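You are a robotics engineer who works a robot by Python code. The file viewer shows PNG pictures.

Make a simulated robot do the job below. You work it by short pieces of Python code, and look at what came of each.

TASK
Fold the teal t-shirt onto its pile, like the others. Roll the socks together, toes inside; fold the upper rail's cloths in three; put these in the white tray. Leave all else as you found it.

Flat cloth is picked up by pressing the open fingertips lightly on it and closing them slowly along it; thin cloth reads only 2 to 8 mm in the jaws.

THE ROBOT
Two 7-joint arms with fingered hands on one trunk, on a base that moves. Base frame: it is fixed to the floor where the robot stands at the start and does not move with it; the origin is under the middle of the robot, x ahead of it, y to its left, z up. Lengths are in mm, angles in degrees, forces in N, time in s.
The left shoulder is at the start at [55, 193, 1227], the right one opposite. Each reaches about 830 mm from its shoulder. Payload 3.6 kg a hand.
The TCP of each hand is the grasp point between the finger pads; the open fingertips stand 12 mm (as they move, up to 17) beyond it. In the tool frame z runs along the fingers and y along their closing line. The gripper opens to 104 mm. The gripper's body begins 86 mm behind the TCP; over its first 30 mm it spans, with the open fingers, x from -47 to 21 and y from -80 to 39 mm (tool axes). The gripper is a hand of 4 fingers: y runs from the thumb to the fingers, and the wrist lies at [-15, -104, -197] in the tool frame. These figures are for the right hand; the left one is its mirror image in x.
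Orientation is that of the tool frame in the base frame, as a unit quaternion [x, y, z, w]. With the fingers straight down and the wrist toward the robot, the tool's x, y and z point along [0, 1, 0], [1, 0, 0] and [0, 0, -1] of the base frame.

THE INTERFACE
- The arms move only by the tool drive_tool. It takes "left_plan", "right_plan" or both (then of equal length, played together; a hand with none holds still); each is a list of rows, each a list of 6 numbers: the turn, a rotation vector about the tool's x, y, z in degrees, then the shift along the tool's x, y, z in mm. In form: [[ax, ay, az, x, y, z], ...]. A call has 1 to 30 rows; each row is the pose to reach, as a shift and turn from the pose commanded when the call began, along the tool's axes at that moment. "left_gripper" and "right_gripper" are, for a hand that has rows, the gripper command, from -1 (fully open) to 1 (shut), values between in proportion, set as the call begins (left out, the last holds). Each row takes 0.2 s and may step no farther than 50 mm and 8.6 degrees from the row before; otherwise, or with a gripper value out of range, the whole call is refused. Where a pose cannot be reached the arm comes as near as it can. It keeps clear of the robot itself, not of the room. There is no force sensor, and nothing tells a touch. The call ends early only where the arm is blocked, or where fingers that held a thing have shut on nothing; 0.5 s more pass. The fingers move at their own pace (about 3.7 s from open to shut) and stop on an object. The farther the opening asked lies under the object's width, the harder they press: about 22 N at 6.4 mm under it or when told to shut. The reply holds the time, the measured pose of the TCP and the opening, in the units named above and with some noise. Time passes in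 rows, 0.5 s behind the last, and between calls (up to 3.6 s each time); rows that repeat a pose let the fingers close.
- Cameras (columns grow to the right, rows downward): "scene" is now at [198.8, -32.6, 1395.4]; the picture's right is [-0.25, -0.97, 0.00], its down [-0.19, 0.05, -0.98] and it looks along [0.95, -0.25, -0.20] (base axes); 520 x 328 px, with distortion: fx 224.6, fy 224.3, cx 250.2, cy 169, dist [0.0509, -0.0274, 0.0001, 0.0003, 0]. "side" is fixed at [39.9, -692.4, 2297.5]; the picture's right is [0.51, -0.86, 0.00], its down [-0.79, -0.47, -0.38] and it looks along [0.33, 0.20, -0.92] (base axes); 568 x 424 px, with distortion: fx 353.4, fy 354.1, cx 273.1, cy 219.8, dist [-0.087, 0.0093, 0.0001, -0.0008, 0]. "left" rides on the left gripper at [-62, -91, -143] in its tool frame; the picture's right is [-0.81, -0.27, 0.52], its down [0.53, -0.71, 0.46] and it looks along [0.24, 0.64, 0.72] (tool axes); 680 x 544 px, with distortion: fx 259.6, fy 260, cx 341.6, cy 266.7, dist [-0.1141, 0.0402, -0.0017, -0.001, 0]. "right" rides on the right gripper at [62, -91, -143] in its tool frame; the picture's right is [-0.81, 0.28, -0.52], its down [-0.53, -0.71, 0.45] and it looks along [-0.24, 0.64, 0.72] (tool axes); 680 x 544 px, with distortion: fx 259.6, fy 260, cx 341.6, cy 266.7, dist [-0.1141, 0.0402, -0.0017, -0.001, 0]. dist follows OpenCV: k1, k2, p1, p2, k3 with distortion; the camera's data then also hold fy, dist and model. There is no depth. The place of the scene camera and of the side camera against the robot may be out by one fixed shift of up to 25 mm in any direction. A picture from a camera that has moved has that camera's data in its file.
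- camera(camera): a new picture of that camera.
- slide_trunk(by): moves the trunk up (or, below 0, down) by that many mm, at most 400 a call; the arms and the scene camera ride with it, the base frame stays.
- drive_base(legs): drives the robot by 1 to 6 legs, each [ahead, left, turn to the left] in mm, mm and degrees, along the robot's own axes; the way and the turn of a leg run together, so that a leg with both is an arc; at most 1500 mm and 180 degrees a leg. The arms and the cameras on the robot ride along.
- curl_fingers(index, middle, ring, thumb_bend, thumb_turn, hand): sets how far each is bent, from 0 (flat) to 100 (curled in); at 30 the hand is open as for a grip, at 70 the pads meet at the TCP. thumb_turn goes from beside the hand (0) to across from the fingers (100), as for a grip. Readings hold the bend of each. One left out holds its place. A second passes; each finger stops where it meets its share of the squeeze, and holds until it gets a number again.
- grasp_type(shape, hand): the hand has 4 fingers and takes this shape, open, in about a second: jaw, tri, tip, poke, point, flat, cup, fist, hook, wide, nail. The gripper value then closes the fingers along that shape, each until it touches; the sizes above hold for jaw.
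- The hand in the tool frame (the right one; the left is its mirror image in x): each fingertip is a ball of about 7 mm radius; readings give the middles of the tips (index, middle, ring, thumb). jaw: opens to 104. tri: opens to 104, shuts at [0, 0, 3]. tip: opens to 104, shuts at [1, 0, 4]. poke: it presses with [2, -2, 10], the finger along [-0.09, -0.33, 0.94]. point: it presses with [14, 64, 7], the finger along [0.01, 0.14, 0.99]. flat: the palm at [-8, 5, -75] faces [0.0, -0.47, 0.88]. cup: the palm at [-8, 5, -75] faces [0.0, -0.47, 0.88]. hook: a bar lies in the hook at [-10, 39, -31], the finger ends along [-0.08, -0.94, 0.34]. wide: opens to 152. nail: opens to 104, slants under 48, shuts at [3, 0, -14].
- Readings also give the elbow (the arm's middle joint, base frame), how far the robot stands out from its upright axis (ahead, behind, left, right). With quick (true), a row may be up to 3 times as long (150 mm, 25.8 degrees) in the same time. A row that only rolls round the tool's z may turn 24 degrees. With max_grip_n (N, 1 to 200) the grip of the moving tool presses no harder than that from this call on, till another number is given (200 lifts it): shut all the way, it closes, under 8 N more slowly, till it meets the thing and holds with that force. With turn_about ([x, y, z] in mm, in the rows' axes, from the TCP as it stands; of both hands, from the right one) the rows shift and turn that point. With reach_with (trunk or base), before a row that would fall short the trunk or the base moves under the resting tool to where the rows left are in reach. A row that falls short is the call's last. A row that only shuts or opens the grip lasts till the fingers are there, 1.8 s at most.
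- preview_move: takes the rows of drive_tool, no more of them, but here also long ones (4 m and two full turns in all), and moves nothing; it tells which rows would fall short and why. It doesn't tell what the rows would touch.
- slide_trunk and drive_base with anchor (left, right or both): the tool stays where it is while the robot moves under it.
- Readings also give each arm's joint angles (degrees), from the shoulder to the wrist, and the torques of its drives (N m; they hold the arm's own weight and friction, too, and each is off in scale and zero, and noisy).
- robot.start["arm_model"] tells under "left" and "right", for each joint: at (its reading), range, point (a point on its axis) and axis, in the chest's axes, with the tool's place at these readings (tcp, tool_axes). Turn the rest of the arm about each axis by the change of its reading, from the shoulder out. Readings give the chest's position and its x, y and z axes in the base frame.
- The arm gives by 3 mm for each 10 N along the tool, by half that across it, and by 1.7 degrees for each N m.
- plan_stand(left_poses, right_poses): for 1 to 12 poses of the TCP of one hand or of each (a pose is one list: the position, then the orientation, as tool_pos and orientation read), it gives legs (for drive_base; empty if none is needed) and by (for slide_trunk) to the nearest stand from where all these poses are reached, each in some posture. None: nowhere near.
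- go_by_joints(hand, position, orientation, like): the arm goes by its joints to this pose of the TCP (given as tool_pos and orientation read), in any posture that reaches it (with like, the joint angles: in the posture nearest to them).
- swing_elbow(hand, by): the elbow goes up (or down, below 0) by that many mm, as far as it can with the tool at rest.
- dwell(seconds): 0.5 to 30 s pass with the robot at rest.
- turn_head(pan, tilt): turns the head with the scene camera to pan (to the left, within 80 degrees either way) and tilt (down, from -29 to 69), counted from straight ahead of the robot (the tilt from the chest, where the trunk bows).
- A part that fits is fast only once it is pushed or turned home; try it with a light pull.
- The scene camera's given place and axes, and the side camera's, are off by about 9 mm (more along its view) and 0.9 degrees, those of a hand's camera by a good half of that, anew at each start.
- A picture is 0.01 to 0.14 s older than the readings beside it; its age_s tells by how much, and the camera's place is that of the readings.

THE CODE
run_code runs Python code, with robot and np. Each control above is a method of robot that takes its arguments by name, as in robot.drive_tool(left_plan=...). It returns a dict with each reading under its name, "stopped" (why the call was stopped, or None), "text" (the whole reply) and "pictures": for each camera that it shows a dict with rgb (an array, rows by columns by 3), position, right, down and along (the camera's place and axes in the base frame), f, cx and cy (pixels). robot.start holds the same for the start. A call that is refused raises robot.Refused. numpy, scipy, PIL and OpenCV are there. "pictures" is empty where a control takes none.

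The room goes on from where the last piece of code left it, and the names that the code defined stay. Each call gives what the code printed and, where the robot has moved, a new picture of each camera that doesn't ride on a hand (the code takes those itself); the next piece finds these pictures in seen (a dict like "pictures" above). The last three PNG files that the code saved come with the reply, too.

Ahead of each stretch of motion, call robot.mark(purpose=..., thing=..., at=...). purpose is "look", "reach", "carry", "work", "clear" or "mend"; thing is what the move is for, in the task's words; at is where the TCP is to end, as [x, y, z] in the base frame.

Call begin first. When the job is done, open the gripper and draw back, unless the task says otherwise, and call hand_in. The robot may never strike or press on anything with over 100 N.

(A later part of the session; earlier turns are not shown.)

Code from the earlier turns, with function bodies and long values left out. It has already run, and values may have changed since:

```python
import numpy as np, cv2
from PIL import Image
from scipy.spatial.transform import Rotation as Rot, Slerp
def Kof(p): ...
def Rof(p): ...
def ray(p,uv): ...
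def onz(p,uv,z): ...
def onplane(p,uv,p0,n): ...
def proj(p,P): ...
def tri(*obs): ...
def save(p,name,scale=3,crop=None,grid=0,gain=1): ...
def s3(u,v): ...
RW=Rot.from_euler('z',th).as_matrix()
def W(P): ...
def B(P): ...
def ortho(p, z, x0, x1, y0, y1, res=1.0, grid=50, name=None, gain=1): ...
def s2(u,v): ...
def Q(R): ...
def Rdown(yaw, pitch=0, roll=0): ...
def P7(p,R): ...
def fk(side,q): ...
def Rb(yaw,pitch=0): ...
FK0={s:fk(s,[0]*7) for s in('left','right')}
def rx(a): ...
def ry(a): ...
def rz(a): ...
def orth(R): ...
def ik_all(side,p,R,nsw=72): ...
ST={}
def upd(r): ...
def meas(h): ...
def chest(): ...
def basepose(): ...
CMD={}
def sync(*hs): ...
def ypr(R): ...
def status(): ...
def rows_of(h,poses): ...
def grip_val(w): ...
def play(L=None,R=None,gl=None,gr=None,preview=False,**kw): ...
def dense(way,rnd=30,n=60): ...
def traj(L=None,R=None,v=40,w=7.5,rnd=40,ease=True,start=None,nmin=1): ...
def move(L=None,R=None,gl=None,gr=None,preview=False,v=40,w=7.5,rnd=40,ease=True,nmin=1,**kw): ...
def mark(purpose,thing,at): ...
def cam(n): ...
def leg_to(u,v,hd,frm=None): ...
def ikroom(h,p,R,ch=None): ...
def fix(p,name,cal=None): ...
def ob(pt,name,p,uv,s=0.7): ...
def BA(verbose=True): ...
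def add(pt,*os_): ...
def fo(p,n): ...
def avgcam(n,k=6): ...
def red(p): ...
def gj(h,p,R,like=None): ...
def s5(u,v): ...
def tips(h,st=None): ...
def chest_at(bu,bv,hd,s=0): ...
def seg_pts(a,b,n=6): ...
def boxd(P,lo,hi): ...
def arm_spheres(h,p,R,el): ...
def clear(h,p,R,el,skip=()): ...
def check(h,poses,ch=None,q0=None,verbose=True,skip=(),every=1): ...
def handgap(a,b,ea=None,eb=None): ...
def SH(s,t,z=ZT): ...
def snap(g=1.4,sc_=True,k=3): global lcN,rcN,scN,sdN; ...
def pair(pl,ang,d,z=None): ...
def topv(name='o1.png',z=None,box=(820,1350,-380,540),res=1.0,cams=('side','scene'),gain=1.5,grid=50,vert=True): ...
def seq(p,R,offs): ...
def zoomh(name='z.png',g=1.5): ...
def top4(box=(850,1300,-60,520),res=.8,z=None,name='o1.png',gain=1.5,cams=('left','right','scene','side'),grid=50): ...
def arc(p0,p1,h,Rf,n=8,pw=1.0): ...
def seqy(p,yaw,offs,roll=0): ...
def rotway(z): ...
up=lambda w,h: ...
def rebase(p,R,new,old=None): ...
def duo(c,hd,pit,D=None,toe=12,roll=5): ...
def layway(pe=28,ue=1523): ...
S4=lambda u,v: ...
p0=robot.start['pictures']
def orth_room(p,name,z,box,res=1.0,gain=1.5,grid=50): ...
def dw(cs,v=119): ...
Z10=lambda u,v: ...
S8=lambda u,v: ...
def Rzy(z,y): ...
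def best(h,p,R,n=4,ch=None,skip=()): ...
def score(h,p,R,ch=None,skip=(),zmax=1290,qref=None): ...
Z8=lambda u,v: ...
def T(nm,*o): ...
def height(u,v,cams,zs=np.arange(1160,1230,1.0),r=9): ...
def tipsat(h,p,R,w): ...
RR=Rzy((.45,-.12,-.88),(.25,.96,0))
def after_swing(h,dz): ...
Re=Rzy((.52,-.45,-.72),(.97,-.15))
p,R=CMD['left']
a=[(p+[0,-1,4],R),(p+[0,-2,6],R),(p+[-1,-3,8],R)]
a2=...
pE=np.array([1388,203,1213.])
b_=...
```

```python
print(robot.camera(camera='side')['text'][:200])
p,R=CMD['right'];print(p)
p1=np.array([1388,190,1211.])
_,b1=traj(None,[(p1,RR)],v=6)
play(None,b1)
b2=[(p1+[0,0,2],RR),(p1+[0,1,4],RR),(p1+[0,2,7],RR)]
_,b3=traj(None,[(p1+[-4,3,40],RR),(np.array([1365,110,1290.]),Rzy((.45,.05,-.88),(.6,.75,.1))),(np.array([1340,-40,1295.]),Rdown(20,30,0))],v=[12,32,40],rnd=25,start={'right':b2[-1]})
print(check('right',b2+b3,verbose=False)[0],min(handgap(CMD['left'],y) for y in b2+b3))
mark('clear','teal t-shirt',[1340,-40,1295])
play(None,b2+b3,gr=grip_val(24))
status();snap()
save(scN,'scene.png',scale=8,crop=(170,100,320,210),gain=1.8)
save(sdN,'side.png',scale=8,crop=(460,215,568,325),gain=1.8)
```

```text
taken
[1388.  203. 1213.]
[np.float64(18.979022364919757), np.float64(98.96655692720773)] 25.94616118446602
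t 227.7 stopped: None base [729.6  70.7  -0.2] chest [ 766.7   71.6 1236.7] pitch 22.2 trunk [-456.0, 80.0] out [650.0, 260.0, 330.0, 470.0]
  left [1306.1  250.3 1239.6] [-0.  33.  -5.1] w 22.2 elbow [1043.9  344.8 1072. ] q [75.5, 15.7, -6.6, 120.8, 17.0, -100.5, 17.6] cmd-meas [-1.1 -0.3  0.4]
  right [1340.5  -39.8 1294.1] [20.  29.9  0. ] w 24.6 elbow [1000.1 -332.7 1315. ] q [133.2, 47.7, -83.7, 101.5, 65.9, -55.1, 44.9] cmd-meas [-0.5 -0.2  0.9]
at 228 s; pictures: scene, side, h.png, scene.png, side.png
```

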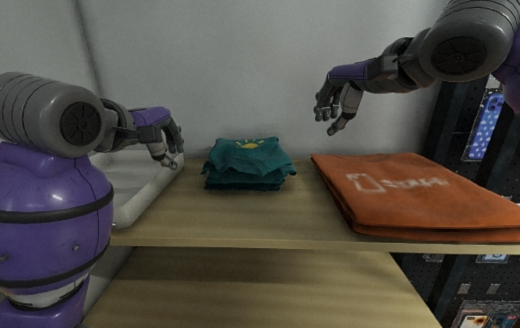

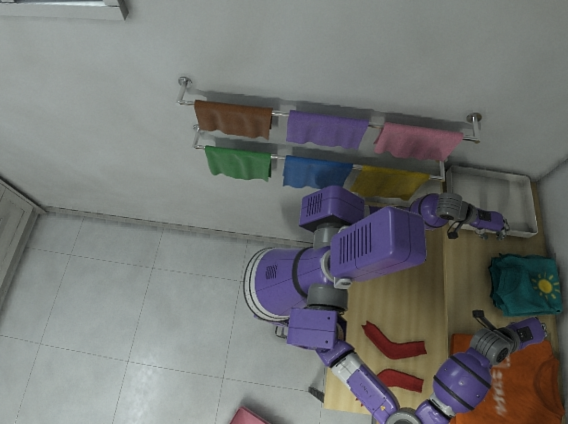

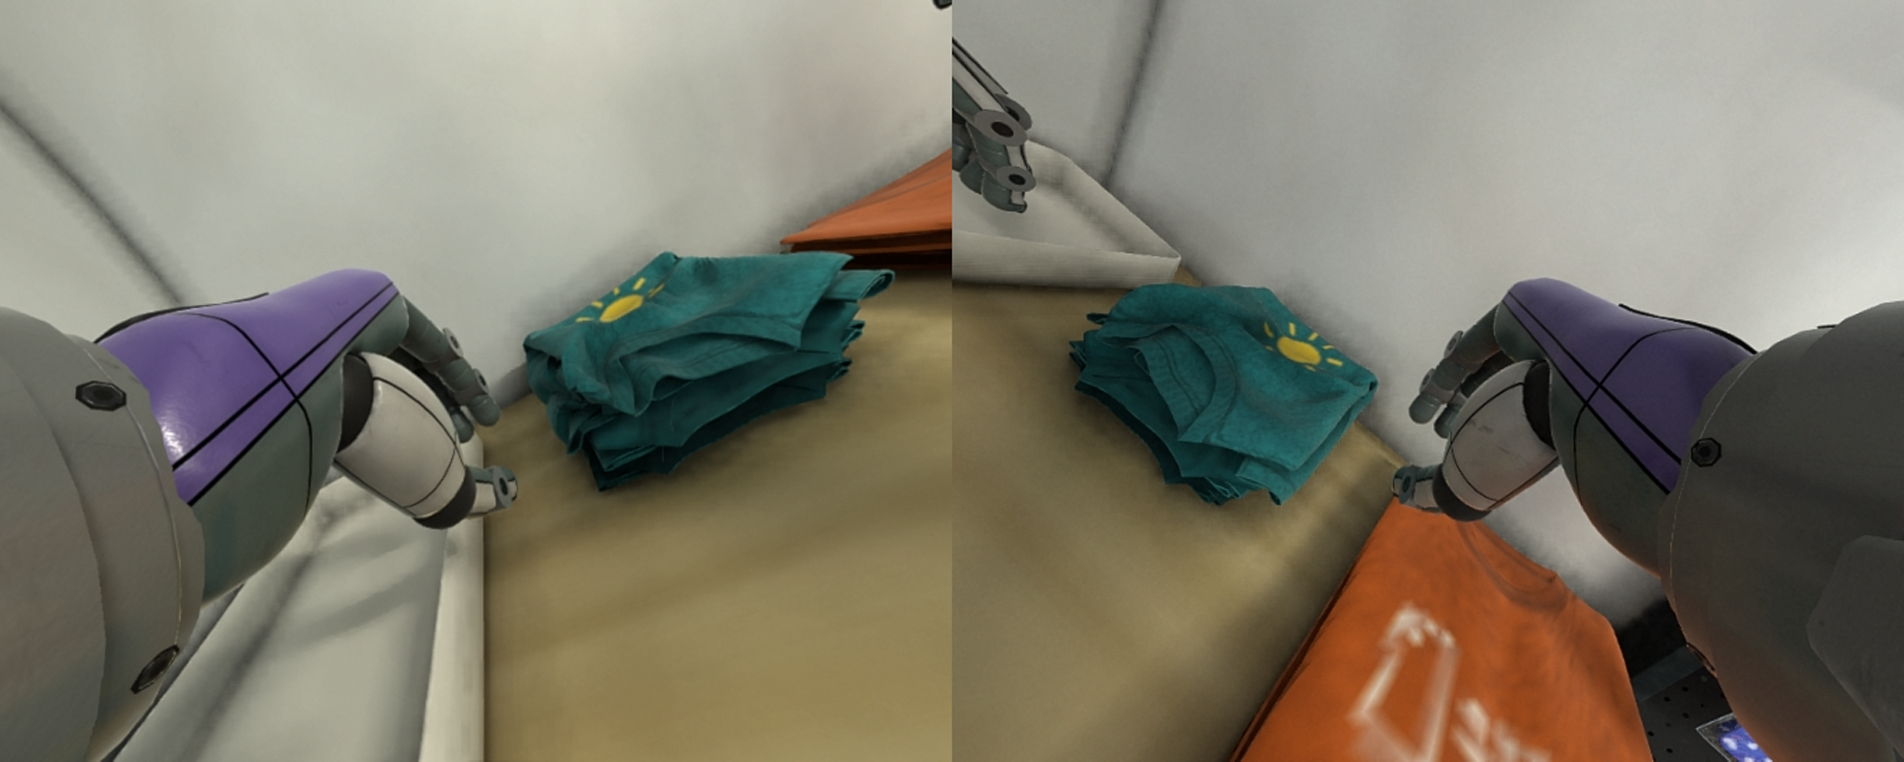

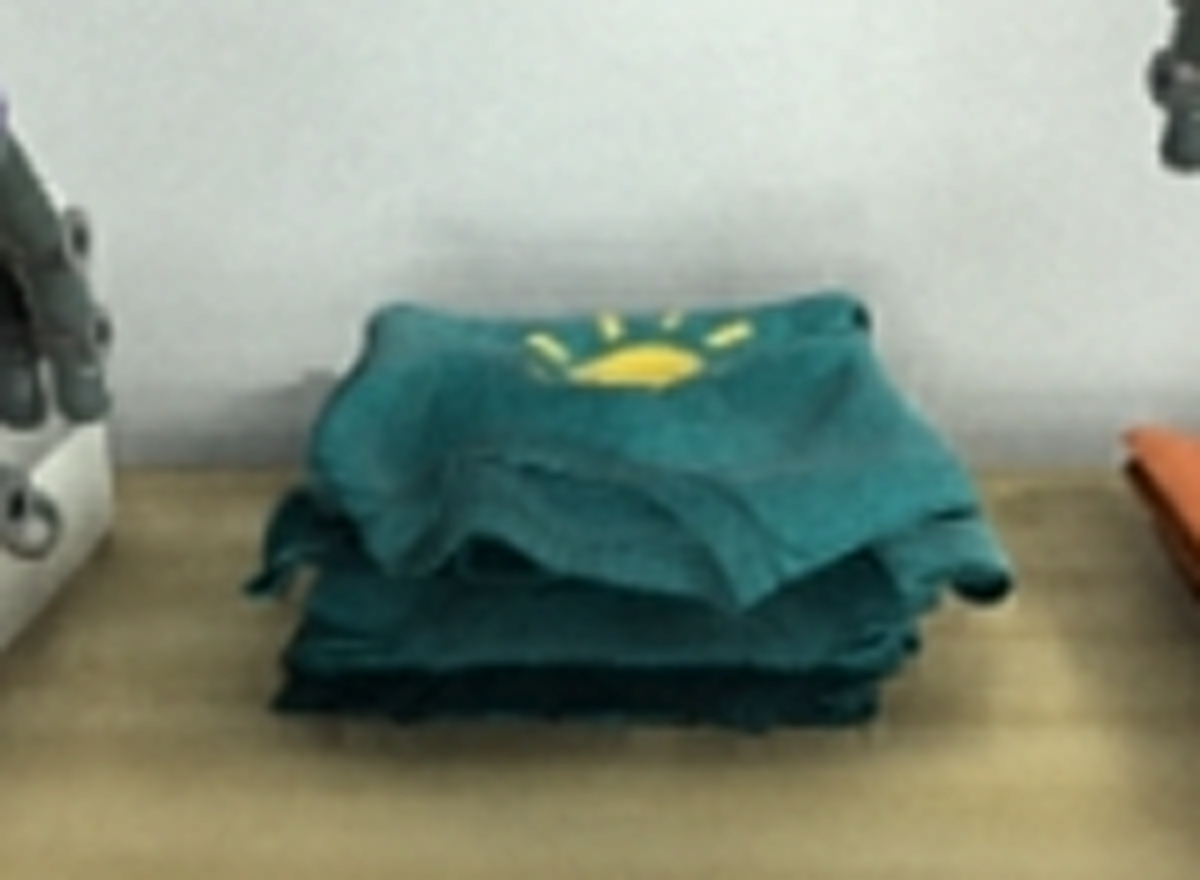

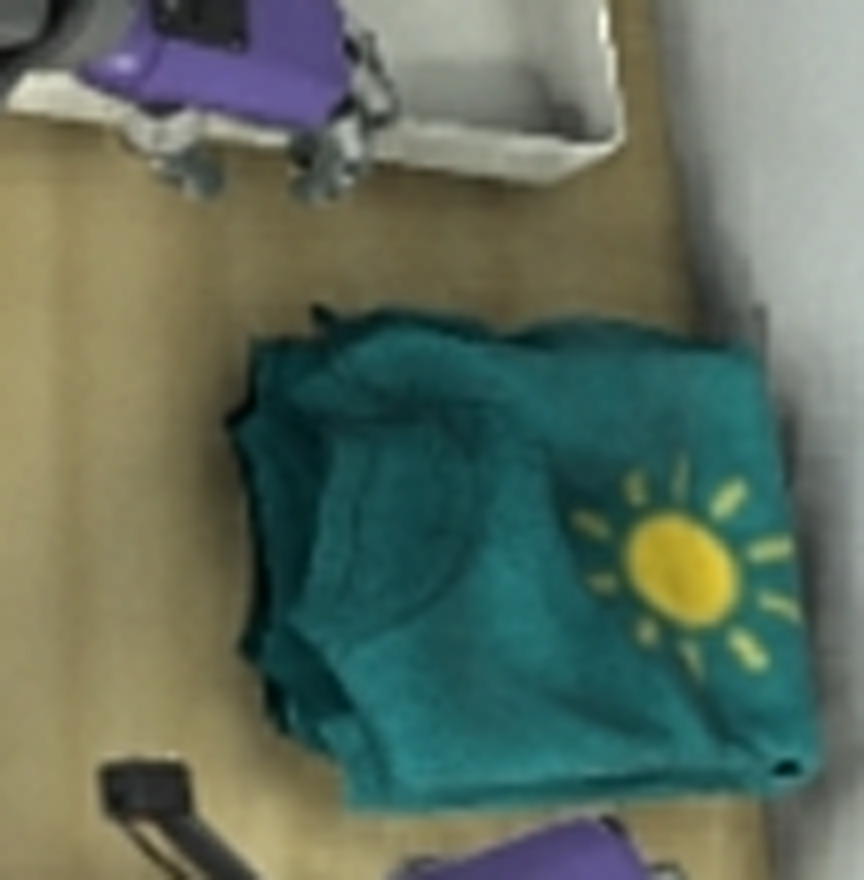

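```python
sc=fix(scN,'scene');sd=fix(sdN,'side');lc=fix(lcN,'left');rc=fix(rcN,'right')
S8b=lambda u,v:(460+(u+.5)/8-.5,215+(v+.5)/8-.5)
T('left tip',(sc,Z8(247,592)),(sd,S8b(314,308)),(lc,(572/1.4,453/1.4)),(rc,((1087-952)/1.4,316/1.4)))
T('left bulge',(sc,Z8(268,520)),(sd,S8b(390,310)))
T('hem R',(sc,Z8(1013,582)),(sd,S8b(348,808)),(lc,(892/1.4,272/1.4)))
T('shoulder R',(sc,Z8(975,508)),(lc,(851/1.4,256/1.4)))
T('far R',(sc,Z8(868,315)),(sd,S8b(818,770)),(rc,((1377-952)/1.4,380/1.4)))
T('far L',(sc,Z8(375,312)),(sd,S8b(755,348)))
T('collar R',(sc,Z8(738,608)),(sd,S8b(288,622)))
for u,v in[(1370,150),(1400,185),(1430,180),(1430,120),(1400,60),(1450,50),(1490,120),(1520,120)]: print(u,v,height(u,v,[sd,rc],np.arange(1170,1245,1.),12))
Image.fromarray(np.hstack([orth_room(sdN,'side',1190,(1280,1580,-30,290),0.5,1.9),orth_room(p0['side'],'side',1165,(1280,1580,-30,290),0.5,1.9)])).save('o1.png')
save(lcN,'l.png',scale=5,crop=(360,160,650,370),gain=2.4)
```

```text
left tip [1363.9  219.  1172.1] [1.8 2.9 0.4 2.5]
left bulge [1389.6  217.9 1182.4] [2.2 2.2]
hem R [1356.9    7.7 1179.5] [2.2 3.8 3.8]
shoulder R [1366.4   19.3 1197.9] [1.7 1.7]
far R [1538.    37.7 1207.6] [3.5 2.1 5. ]
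far L [1537.   212.9 1205.4] [1.9 1.9]
collar R [1336.1   80.5 1178.3] [3.2 3.2]
1370 150 (np.float64(1204.0), 0.9)
1400 185 (np.float64(1201.0), 0.88)
1430 180 (np.float64(1199.0), 0.58)
1430 120 (np.float64(1183.0), 0.77)
1400 60 (np.float64(1204.0), 0.94)
1450 50 (np.float64(1170.0), 0.9)
1490 120 (np.float64(1202.0), 0.92)
1520 120 (np.float64(1204.0), 0.91)
at 228 s; pictures: o1.png, l.png
```

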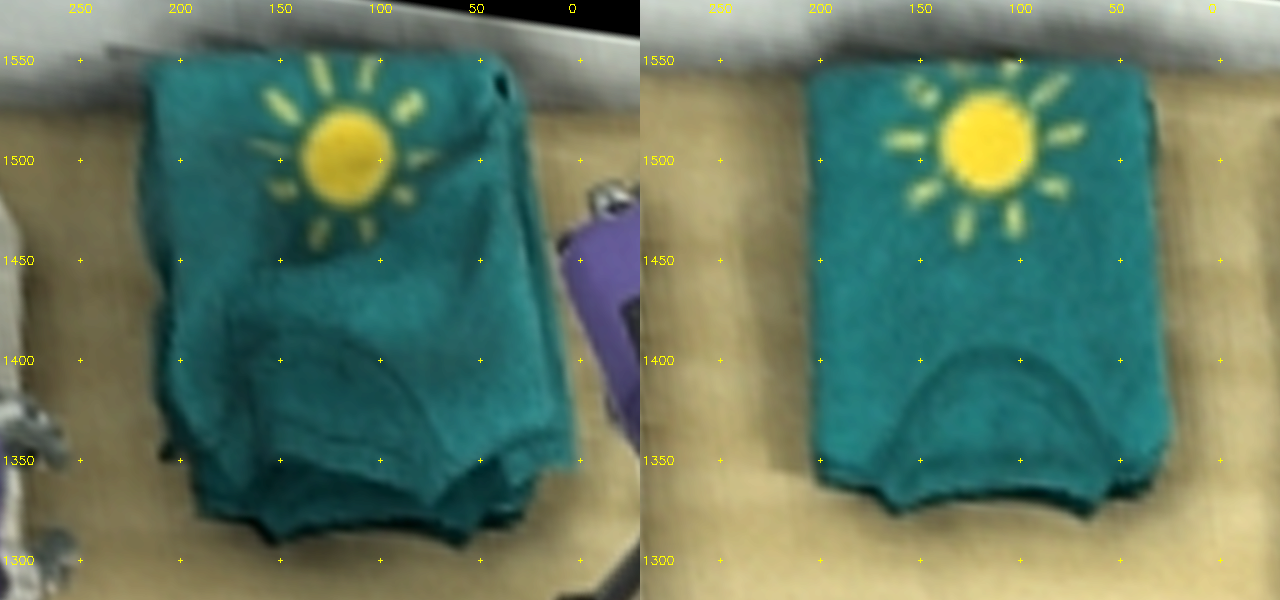

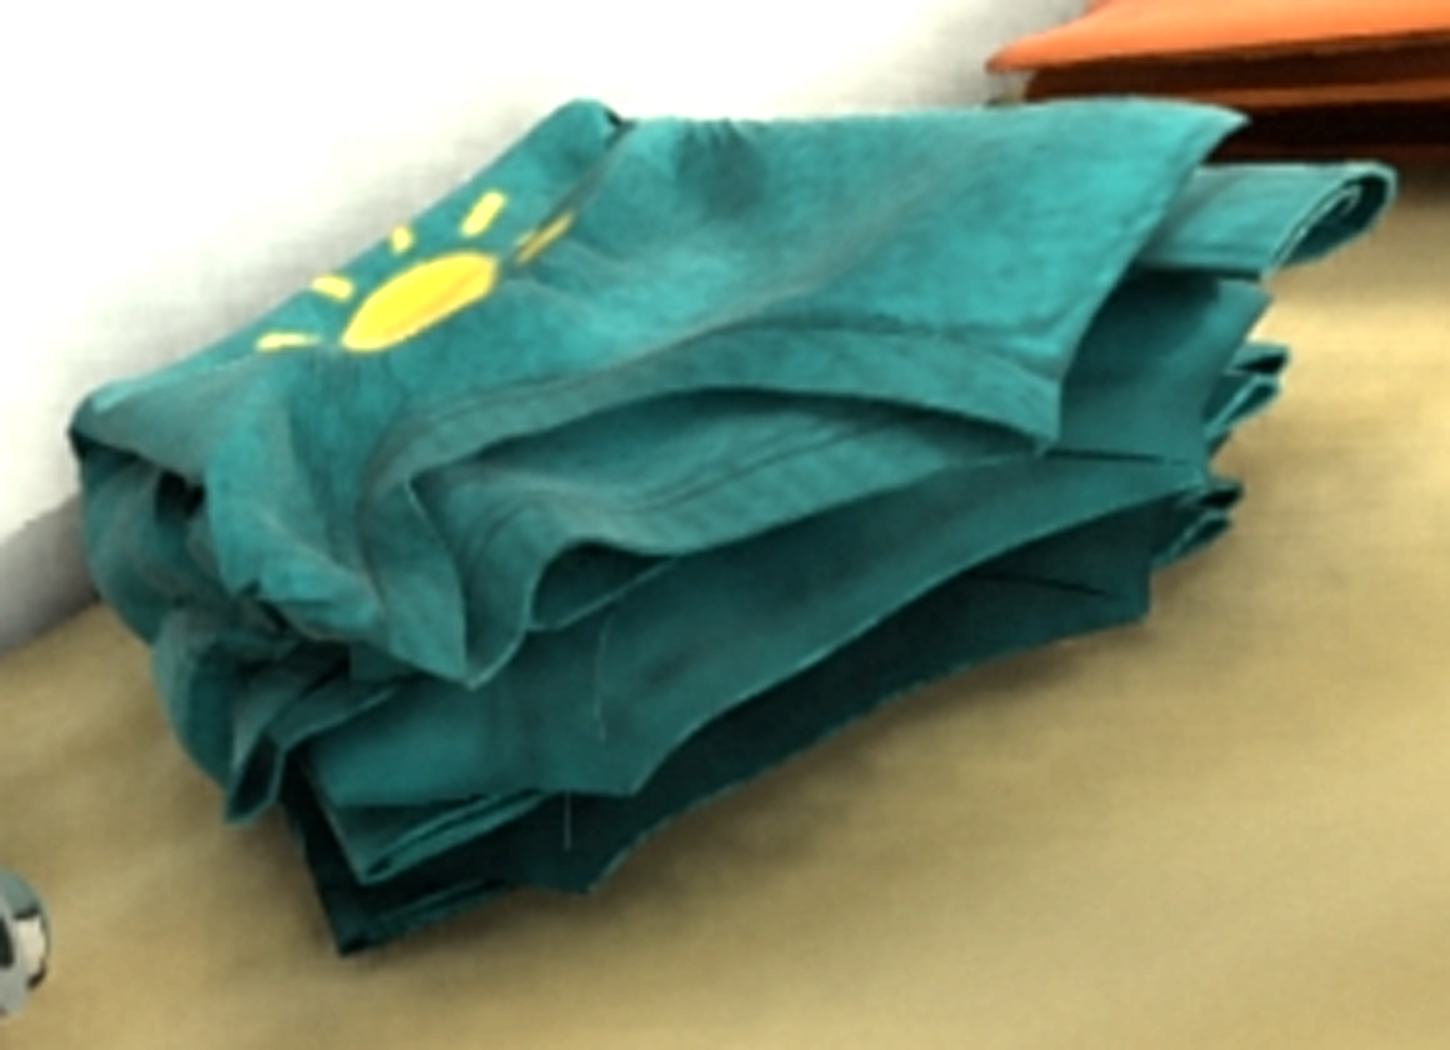

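```python
RLq=Rdown(0,32,-10);RRq=Rdown(0,32,10)
def tcp_for_thumb(t,R,w): return np.array(t,float)-R@np.array([0,-(w/2+8),3])
l0=tcp_for_thumb([1378,243,1177],RLq,46);l1=tcp_for_thumb([1378,209,1179],RLq,46)
r0=tcp_for_thumb([1370,-14,1178],RRq,46);r1=tcp_for_thumb([1370,27,1181],RRq,46)
print(l0,l1,r0,r1,tipsat('right',r0,RRq,46),tipsat('left',l0,RLq,46))
a,b_=traj([(l0+[-12,4,35],RLq),(l0,RLq),(l1,RLq)],[(r0+[-8,-4,40],RRq),(r0,RRq),(r1,RRq)],v=[30,20,10],rnd=10)
wl,el=check('left',a,verbose=False);wr_,er=check('right',b_,verbose=False)
print(wl,wr_,np.array(el)[:,1].max(),min(handgap(x,y,e1,e2) for x,y,e1,e2 in zip(a,b_,el,er)))
```

```text
[1402.7  243.5 1195.9] [1402.7  209.5 1197.9] [1394.7  -14.5 1196.9] [1394.7   26.5 1199.9] [array([1422.,   -8., 1210.]), array([1423.,  -25., 1208.]), array([1423.,  -41., 1209.]), array([1370.,  -14., 1178.])] [array([1430.,  237., 1209.]), array([1431.,  254., 1207.]), array([1431.,  270., 1208.]), array([1378.,  243., 1177.])]
[np.float64(17.254252206873034), np.float64(-3.2950561810661654)] [np.float64(40.73507817489735), np.float64(42.9785362402141)] 348.8662973860649 66.89612471869822
at 228 s; pictures: none, as the robot has not moved
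```

```python
for pit,rl in((32,-10),(28,-3),(25,0)):
    RLq=Rdown(0,pit,rl)
    l0=tcp_for_thumb([1378,238,1177],RLq,50);l1=tcp_for_thumb([1378,209,1179],RLq,50)
    a,b_=traj([(l0+[-12,4,35],RLq),(l0,RLq),(l1,RLq)],[(r0+[-8,-4,40],RRq),(r0,RRq),(r1,RRq)],v=[30,20,10],rnd=10)
    wl,el=check('left',a,every=3);print(pit,rl,wl,min(handgap(x,y) for x,y in zip(a,b_)),tipsat('left',l1,RLq,50))
```

```text
l 0 [1320.  249. 1239.] [ 0. 33. -6.] d 360 q [ 76.  16.  -7. 118.  18. -98.  18.] el [1045.  347. 1075.] m 17 clr 41 low 5
l 3 [1395.  242. 1223.] [ -0.  32. -10.] d 433 q [ 79.  16. -10. 100.  21. -83.  17.] el [1054.  343. 1089.] m 32 clr 15 tray 7
l 6 [1404.  227. 1198.] [ -0.  32. -10.] d 436 q [ 76.  13. -10.  99.  17. -80.  17.] el [1049.  328. 1073.] m 35 clr -4 tray 8
l 9 [1404.  210. 1199.] [ -0.  32. -10.] d 436 q [ 76.  10. -10.  99.  15. -80.  17.] el [1052.  313. 1072.] m 33 clr 0 tray 8
32 -10 [np.float64(17.18841421732654), np.float64(-3.5282997278864485)] 67.01733496435685 [array([1433.,  203., 1213.]), array([1435.,  220., 1211.]), array([1435.,  236., 1213.]), array([1378.,  209., 1179.])]
l 0 [1320.  249. 1238.] [-0. 32. -5.] d 362 q [ 77.  15.  -8. 117.  16. -99.  17.] el [1048.  343. 1077.] m 16 clr 45 low 5
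l 3 [1397.  241. 1222.] [-0. 28. -3.] d 442 q [ 82.  11. -10.  97.  12. -89.  13.] el [1066.  319. 1101.] m 26 clr 10 tray 7
l 6 [1406.  226. 1196.] [-0. 28. -3.] d 445 q [ 79.   9. -11.  96.   9. -86.  13.] el [1061.  306. 1085.] m 29 clr 6 tray 7
l 9 [1406.  209. 1197.] [-0. 28. -3.] d 446 q [ 80.   6. -11.  96.   6. -87.  13.] el [1063.  290. 1085.] m 28 clr 11 tray 7
28 -3 [np.float64(15.932042820877086), np.float64(5.398485699442759)] 50.135362295438384 [array([1436.,  203., 1209.]), array([1436.,  220., 1208.]), array([1436.,  236., 1211.]), array([1378.,  209., 1179.])]
l 0 [1320.  249. 1238.] [-0. 32. -4.] d 363 q [  77.   15.   -8.  117.   16. -100.   17.] el [1049.  341. 1078.] m 15 clr 47 low 5
l 3 [1397.  241. 1221.] [ 0. 25.  0.] d 452 q [ 85.   9. -11.  94.   9. -93.  11.] el [1072.  308. 1111.] m 22 clr 10 tray 7
l 6 [1407.  226. 1194.] [ 0. 25.  0.] d 455 q [ 81.   7. -11.  93.   6. -89.  11.] el [1067.  295. 1095.] m 26 clr 5 tray 7
l 9 [1407.  209. 1196.] [ 0. 25.  0.] d 456 q [ 82.   4. -11.  93.   3. -90.  11.] el [1068.  279. 1095.] m 25 clr 13 tray 7
25 0 [np.float64(15.23820348773286), np.float64(3.3138819776859307)] 44.60740072442282 [array([1437.,  203., 1206.]), array([1437.,  220., 1206.]), array([1437.,  236., 1210.]), array([1378.,  209., 1179.])]
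at 228 s; pictures: none, as the robot has not moved
```

```python
RLq=Rdown(0,25,-2)
l0=np.array([1380,241,1187.]);l1=np.array([1380,213,1189.])
a,b_=traj([(l0+[-12,4,30],RLq),(l0,RLq),(l1,RLq)],[(r0+[-8,-4,40],RRq),(r0,RRq),(r1,RRq)],v=[30,20,10],rnd=10)
wl,el=check('left',a,verbose=False);print(wl,np.array(el)[:,1].max(),min(handgap(x,y) for x,y in zip(a,b_)))
a2,b2=traj([(l1+[-4,16,8],RLq),(np.array([1340,238,1250.]),Rdown(0,32,0))],[(r1+[-4,-16,8],RRq),(np.array([1345,-25,1270.]),Rdown(0,32,0))],v=[14,30],rnd=12,start={'left':a[-1],'right':b_[-1]})
print(check('left',a+a2,verbose=False)[0],check('right',b_+b2,verbose=False)[0])
if wl[1]>10:
    mark('work','teal t-shirt',l1)
    play(a+[a[-1]],b_+[b_[-1]],gr=grip_val(46))
    snap();Image.open('h.png').save('z.png')
    mark('clear','teal t-shirt',[1340,238,1250])
    play(a2,b2)
    status();snap()
    save(scN,'scene.png',scale=8,crop=(170,100,320,210),gain=1.8)
    Image.fromarray(np.hstack([orth_room(sdN,'side',1190,(1280,1580,-30,290),0.5,1.9),orth_room(p0['side'],'side',1165,(1280,1580,-30,290),0.5,1.9)])).save('o1.png')
```

```text
[np.float64(14.958196239947796), np.float64(13.0484966659087)] 342.6840755097932 49.34489548939371
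[np.float64(14.958196239947796), np.float64(13.0484966659087)] [np.float64(35.05502012497243), np.float64(43.17250958828599)]
t 233.4 stopped: None base [729.7  70.7  -0.2] chest [ 767.3   71.4 1235.2] pitch 22.4 trunk [-456.0, 80.0] out [660.0, 260.0, 340.0, 430.0]
  left [1340.6  238.6 1249.6] [ 0.  32.1 -0. ] w 20.1 elbow [1060.5  345.5 1101. ] q [82.3, 16.6, -15.0, 111.7, 13.5, -98.0, 19.8] cmd-meas [-0.6 -0.6  0.4]
  right [1345.8  -25.2 1269.4] [-0.1 32.   0.2] w 46.0 elbow [1029.8 -295.3 1317. ] q [132.0, 39.0, -86.0, 106.5, 44.8, -75.5, 72.3] cmd-meas [-0.8  0.2  0.6]
at 233 s; pictures: scene, side, h.png, scene.png, o1.png
```

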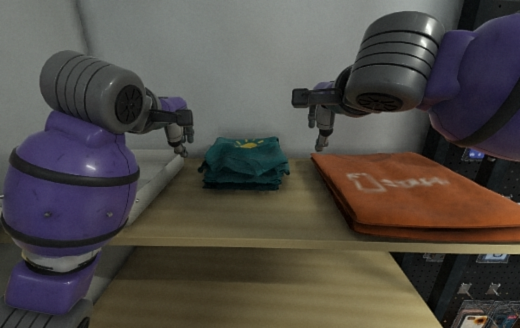

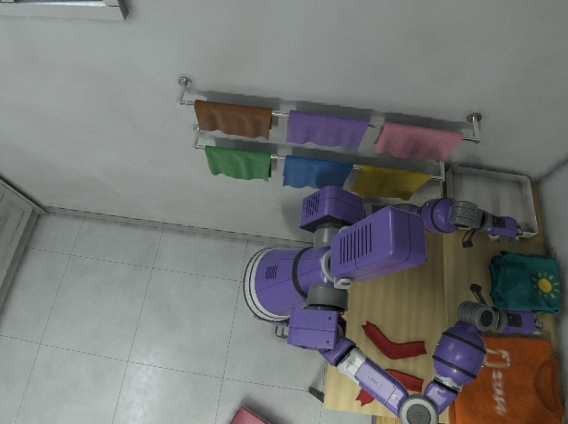

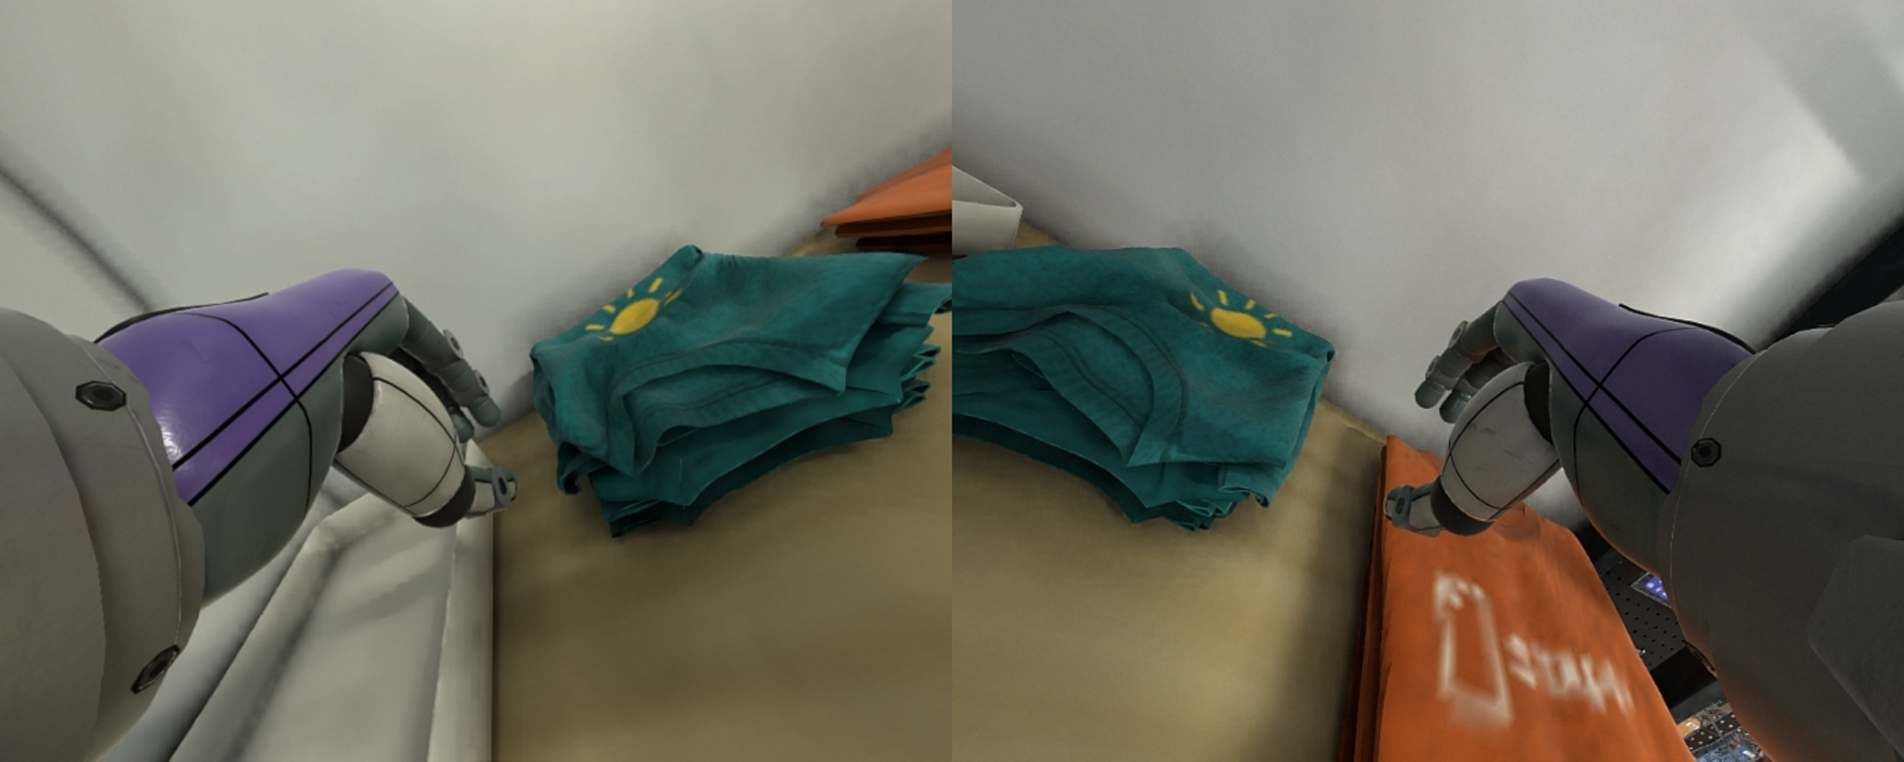

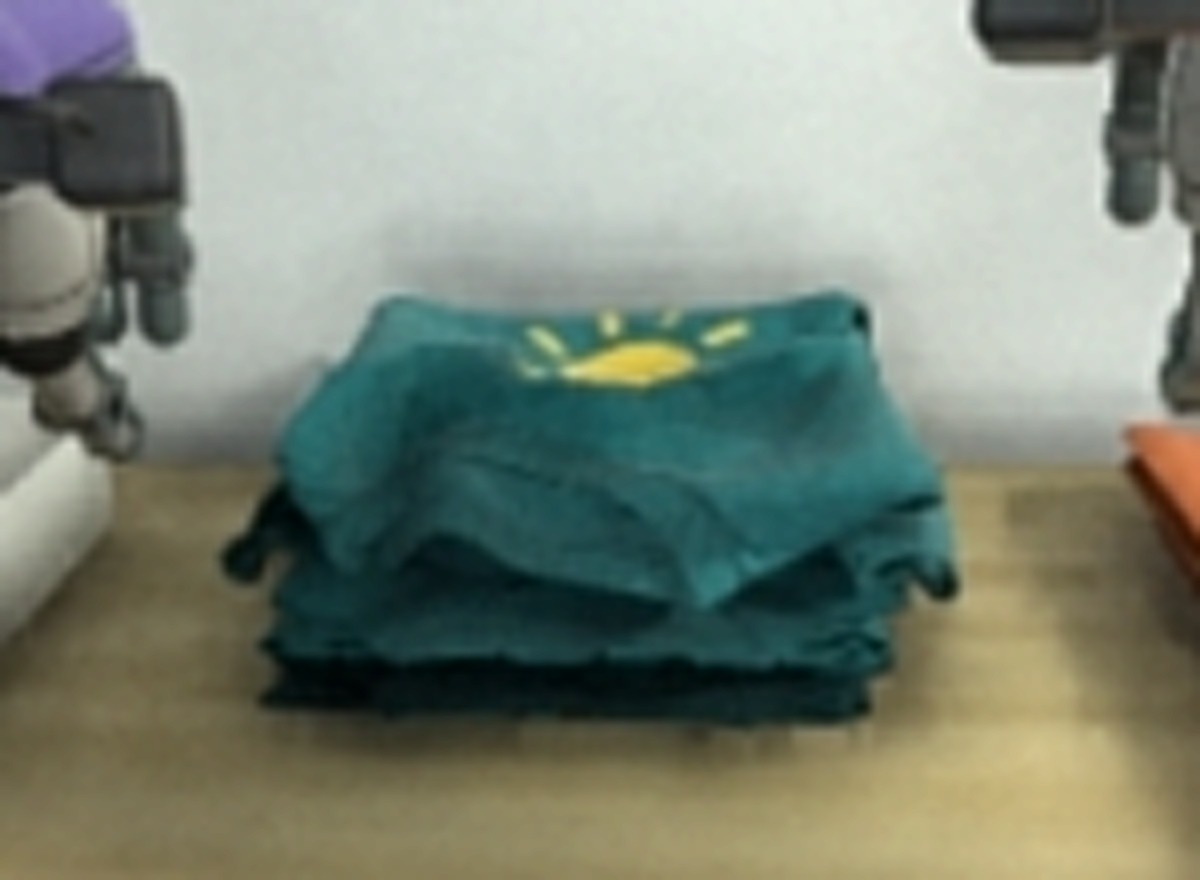

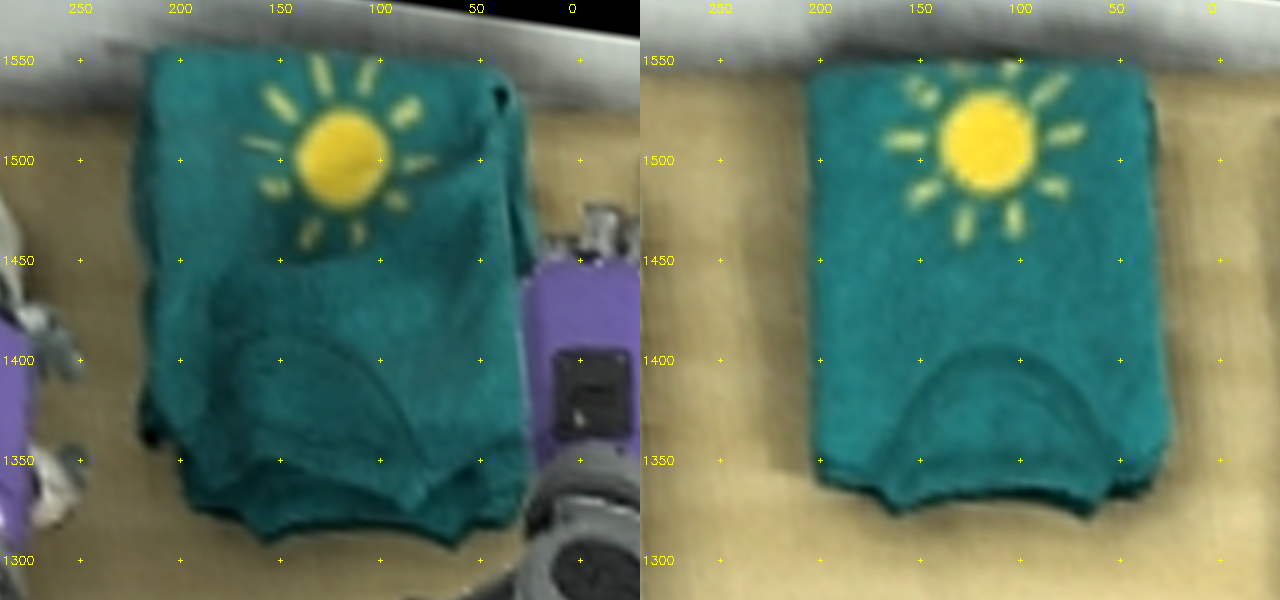

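```python
ims=[]
for k in ['sc1','sc2','sc3','sc6']:
    p=globals()[k];print(k,W(p['position']),(RW.T@np.array(p['along'])).round(2)*100)
    ims.append(cv2.resize(np.clip(p['rgb']*1.5,0,255).astype(np.uint8),None,fx=1.8,fy=1.8,interpolation=cv2.INTER_CUBIC))
Image.fromarray(np.vstack([np.hstack(ims[:2]),np.hstack(ims[2:])])).save('a.png')
save(p0['scene'],'scene.png',scale=3,gain=1.5)
for h in('left','right'):
    t0,R0=FK0[h][0],orth(FK0[h][1]);print(h,'j7 axis in tool',(R0.T@np.array([0,0,-1.])).round(3)*100)
print({k:ST[k] for k in ST if 'tip' in k or 'bend' in k or 'finger' in k})
```

```text
sc1 [ 158.1   65.5 1403. ] [ 99.  -1. -14.]
sc2 [ 290.9 -306.8 1317.8] [ 67.  -6. -74.]
sc3 [ 320.  -278.2 1317.7] [ 67.  -6. -74.]
sc6 [ 750.3   41.1 1337.4] [ 78.  13. -62.]
left j7 axis in tool [ 0.  60.2 79.9]
right j7 axis in tool [-0.  60.2 79.9]
{'left_bend': [61.0, 61.0, 61.0, 62.0, 100.0], 'left_fingertips': [[-6.3, 18.0, 4.3], [11.6, 17.2, 4.0], [28.3, 18.7, 0.6], [-0.1, -18.6, 3.2]], 'right_bend': [53.0, 52.0, 53.0, 52.0, 100.0], 'right_fingertips': [[5.9, 29.5, 4.2], [-10.9, 30.0, 3.7], [-27.1, 29.5, -0.2], [0.6, -30.6, 3.2]]}
at 233 s; pictures: a.png, scene.png
```

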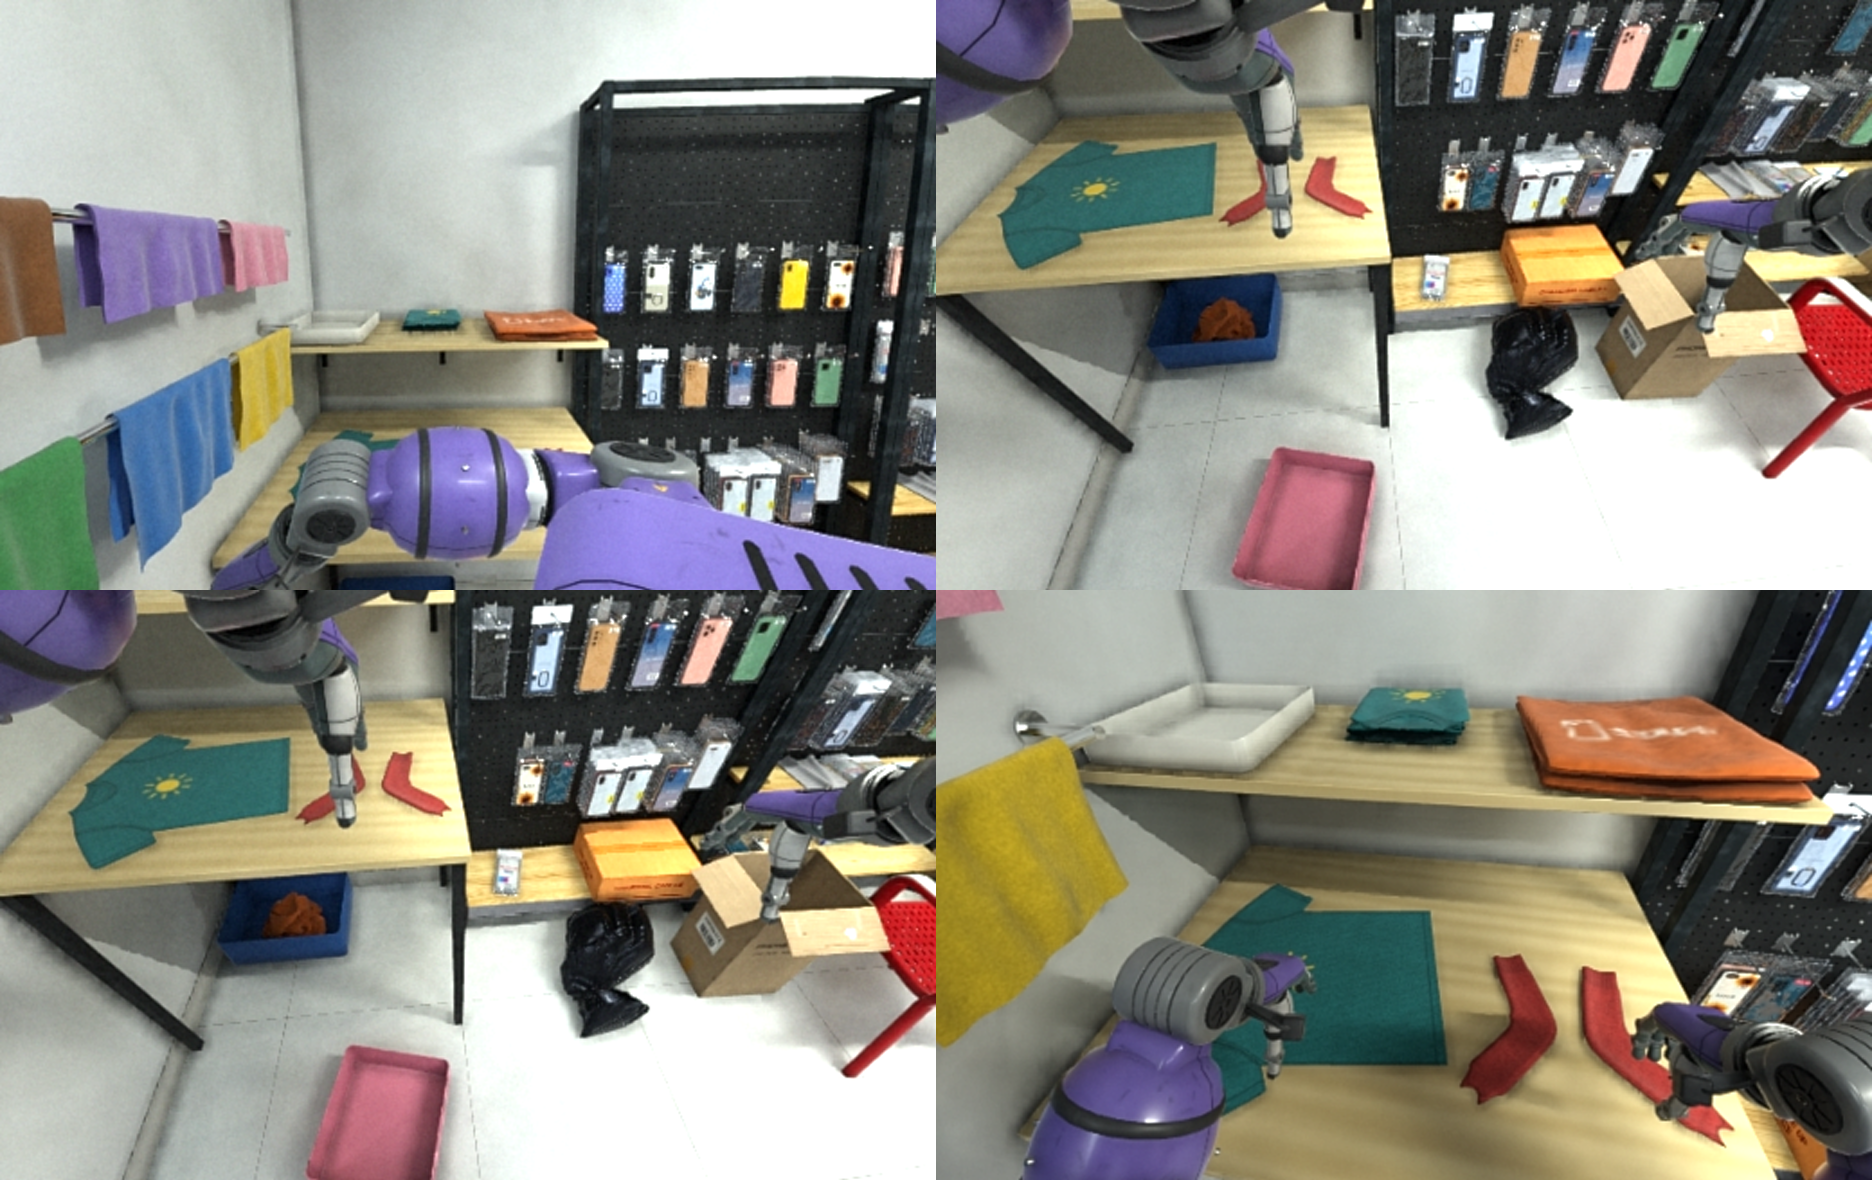

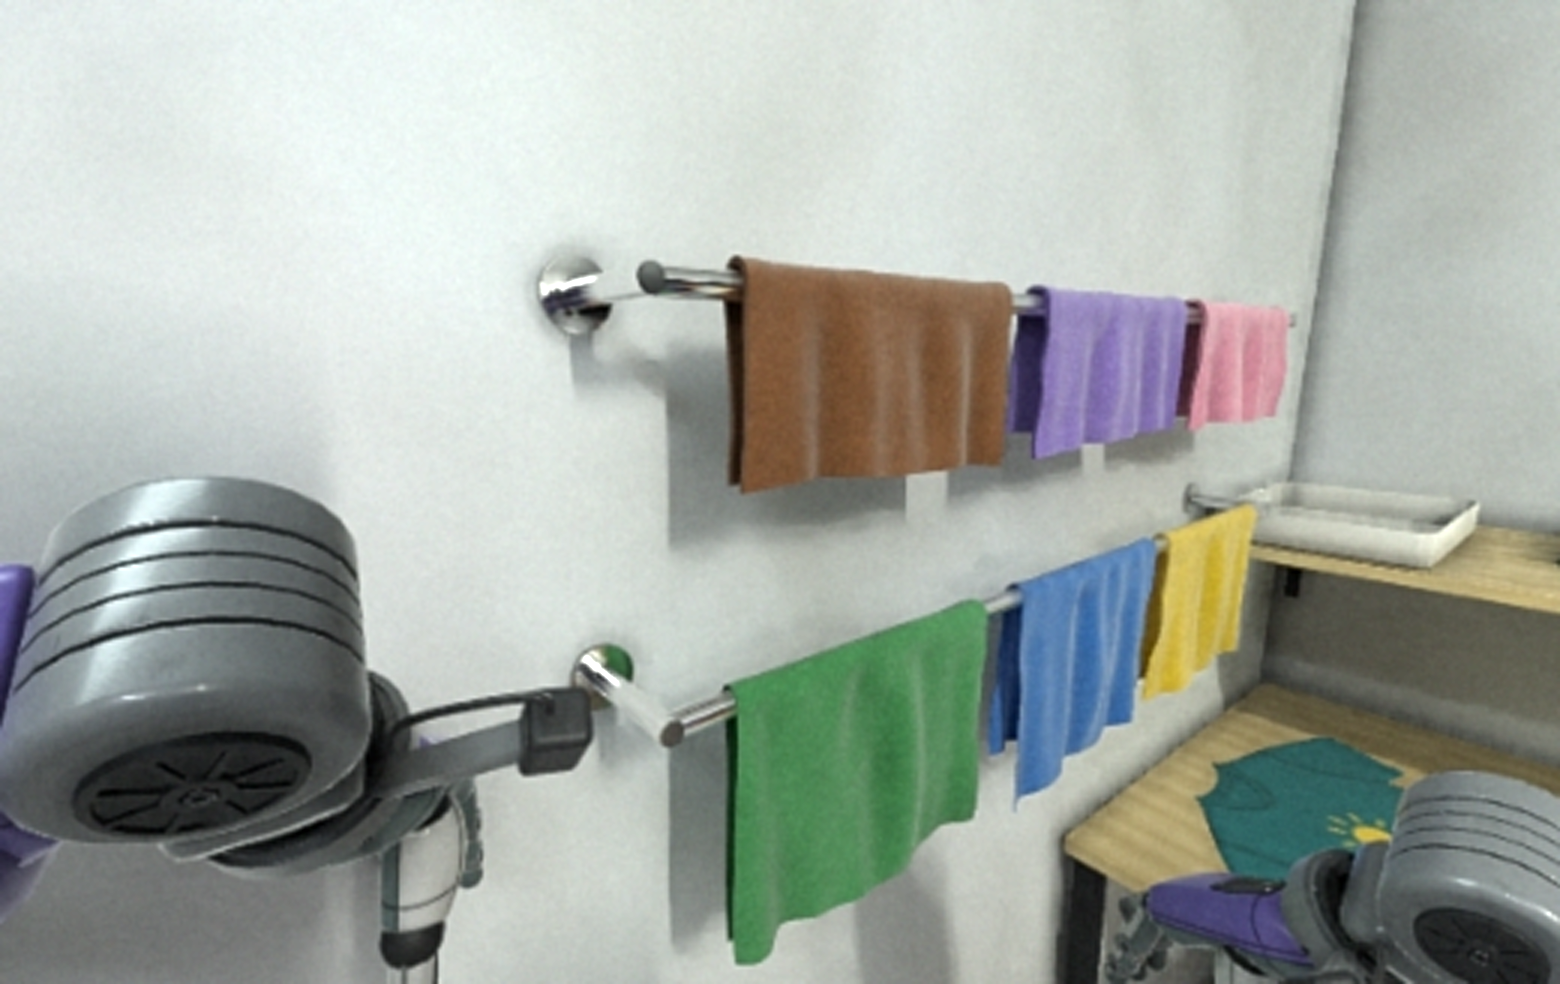

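```python
def Rtw(phi,yaw=0,tilt=0):
    # z along heading yaw, tilted down by tilt; phi=0: thumb on top
    z=np.array([np.cos(np.radians(yaw))*np.cos(np.radians(tilt)),np.sin(np.radians(yaw))*np.cos(np.radians(tilt)),-np.sin(np.radians(tilt))])
    R0=Rzy(z,(0,0,-1));return Rot.from_rotvec(np.radians(phi)*z).as_matrix()@R0
def solset(h,p,R,ch,nsw=90):
    c,Rc=ch;sol,d=ik_all(h,Rc.T@(np.array(p,float)-c),Rc.T@R,nsw)
    if len(sol): sol[:,7:10]=sol[:,7:10]@Rc.T+c
    return sol
def twirl_range(ch,p0,yaw=0,tilt=0,step=10,mmin=4,h='right',dV=-0.3,ph0=0,phmax=760):
    S=[solset(h,np.array(p0)+[0,dV*max(0,f),0],Rtw(f,yaw,tilt),ch) for f in np.arange(ph0,phmax,step)]
    S=[s[s[:,10]>mmin] for s in S]
    out=[]
    for j in range(0,len(S[0]),3):
        q=S[0][j];path=[q]
        for s in S[1:]:
            if not len(s): break
            c=((s[:,:7]-q[:7])**2).sum(1)+3*np.maximum(0,15-s[:,10])**2;k=c.argmin()
            if np.abs(s[k,:7]-q[:7]).max()>3.2*step: break
            q=s[k];path.append(q)
        out.append((ph0+(len(path)-1)*step,path))
    return sorted(out,key=lambda x:-x[0])
for bu,bv,hd,tr in[(350,-100,0,0),(350,-100,0,-150),(450,-100,0,0),(450,-100,0,-150),(400,-170,0,-100),(300,0,0,-200),(450,50,0,-100)]:
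    ch=chest_at(bu,bv,hd,tr)
    o=twirl_range(ch,[865,60,815])
    if o: print((bu,bv,hd,tr),[x[0] for x in o[:8]],'start',o[0][1][0].round(),'end',o[0][1][-1].round())
    else: print((bu,bv,hd,tr),'none')
```

```text
(350, -100, 0, 0) [140, 140, 140, 140, 140, 140, 140, 120] start [  83.  -18. -121.   62.   16.  -74.  -64.  650. -172. 1070.    5.] end [  54.   -9. -103.   29.  -95.  -81.  109.  562. -214.  966.   14.]
(350, -100, 0, -150) [390, 390, 250, 250, 250, 250, 250, 100] start [  81.  -10.  -85.   93.   -4. -102.  -96.  675. -211.  879.   13.] end [  23.  -19.  -31.  123.  160.   64.   31.  423. -178.  782.    4.]
(450, -100, 0, 0) [170, 170, 170, 170, 170, 170, 170, 170] start [  78.  -18. -123.   77.   12.  -91.  -58.  737. -173. 1051.    5.] end [  44.  -17. -111.   22.  -84. -106.  131.  604. -176.  953.    6.]
(450, -100, 0, -150) [530, 530, 150, 150, 150, 100] start [  50.  -15.  -77.  104.  -39. -105. -117.  642. -185.  795.    8.] end [  -2.  -18.  -16.  105.  159.  -51.  164.  402. -191.  812.    5.]
(400, -170, 0, -100) none
(300, 0, 0, -200) [370, 370, 370, 370, 300, 300, 300, 300] start [ 101.    9.  -87.  111.   14. -102.  -90.  691. -213.  895.   13.] end [ 39. -18. -20. 129. 159.  83.  11. 452. -87. 730.   5.]
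(450, 50, 0, -100) [360, 360, 360, 360, 360, 360, 250, 250] start [  49.   16.  -78.  125.  -30. -101. -109.  643. -201.  837.   14.] end [   1.    0.  -27.  138.  150.   62.   20.  408. -130.  837.    6.]
at 233 s; pictures: none, as the robot has not moved
```

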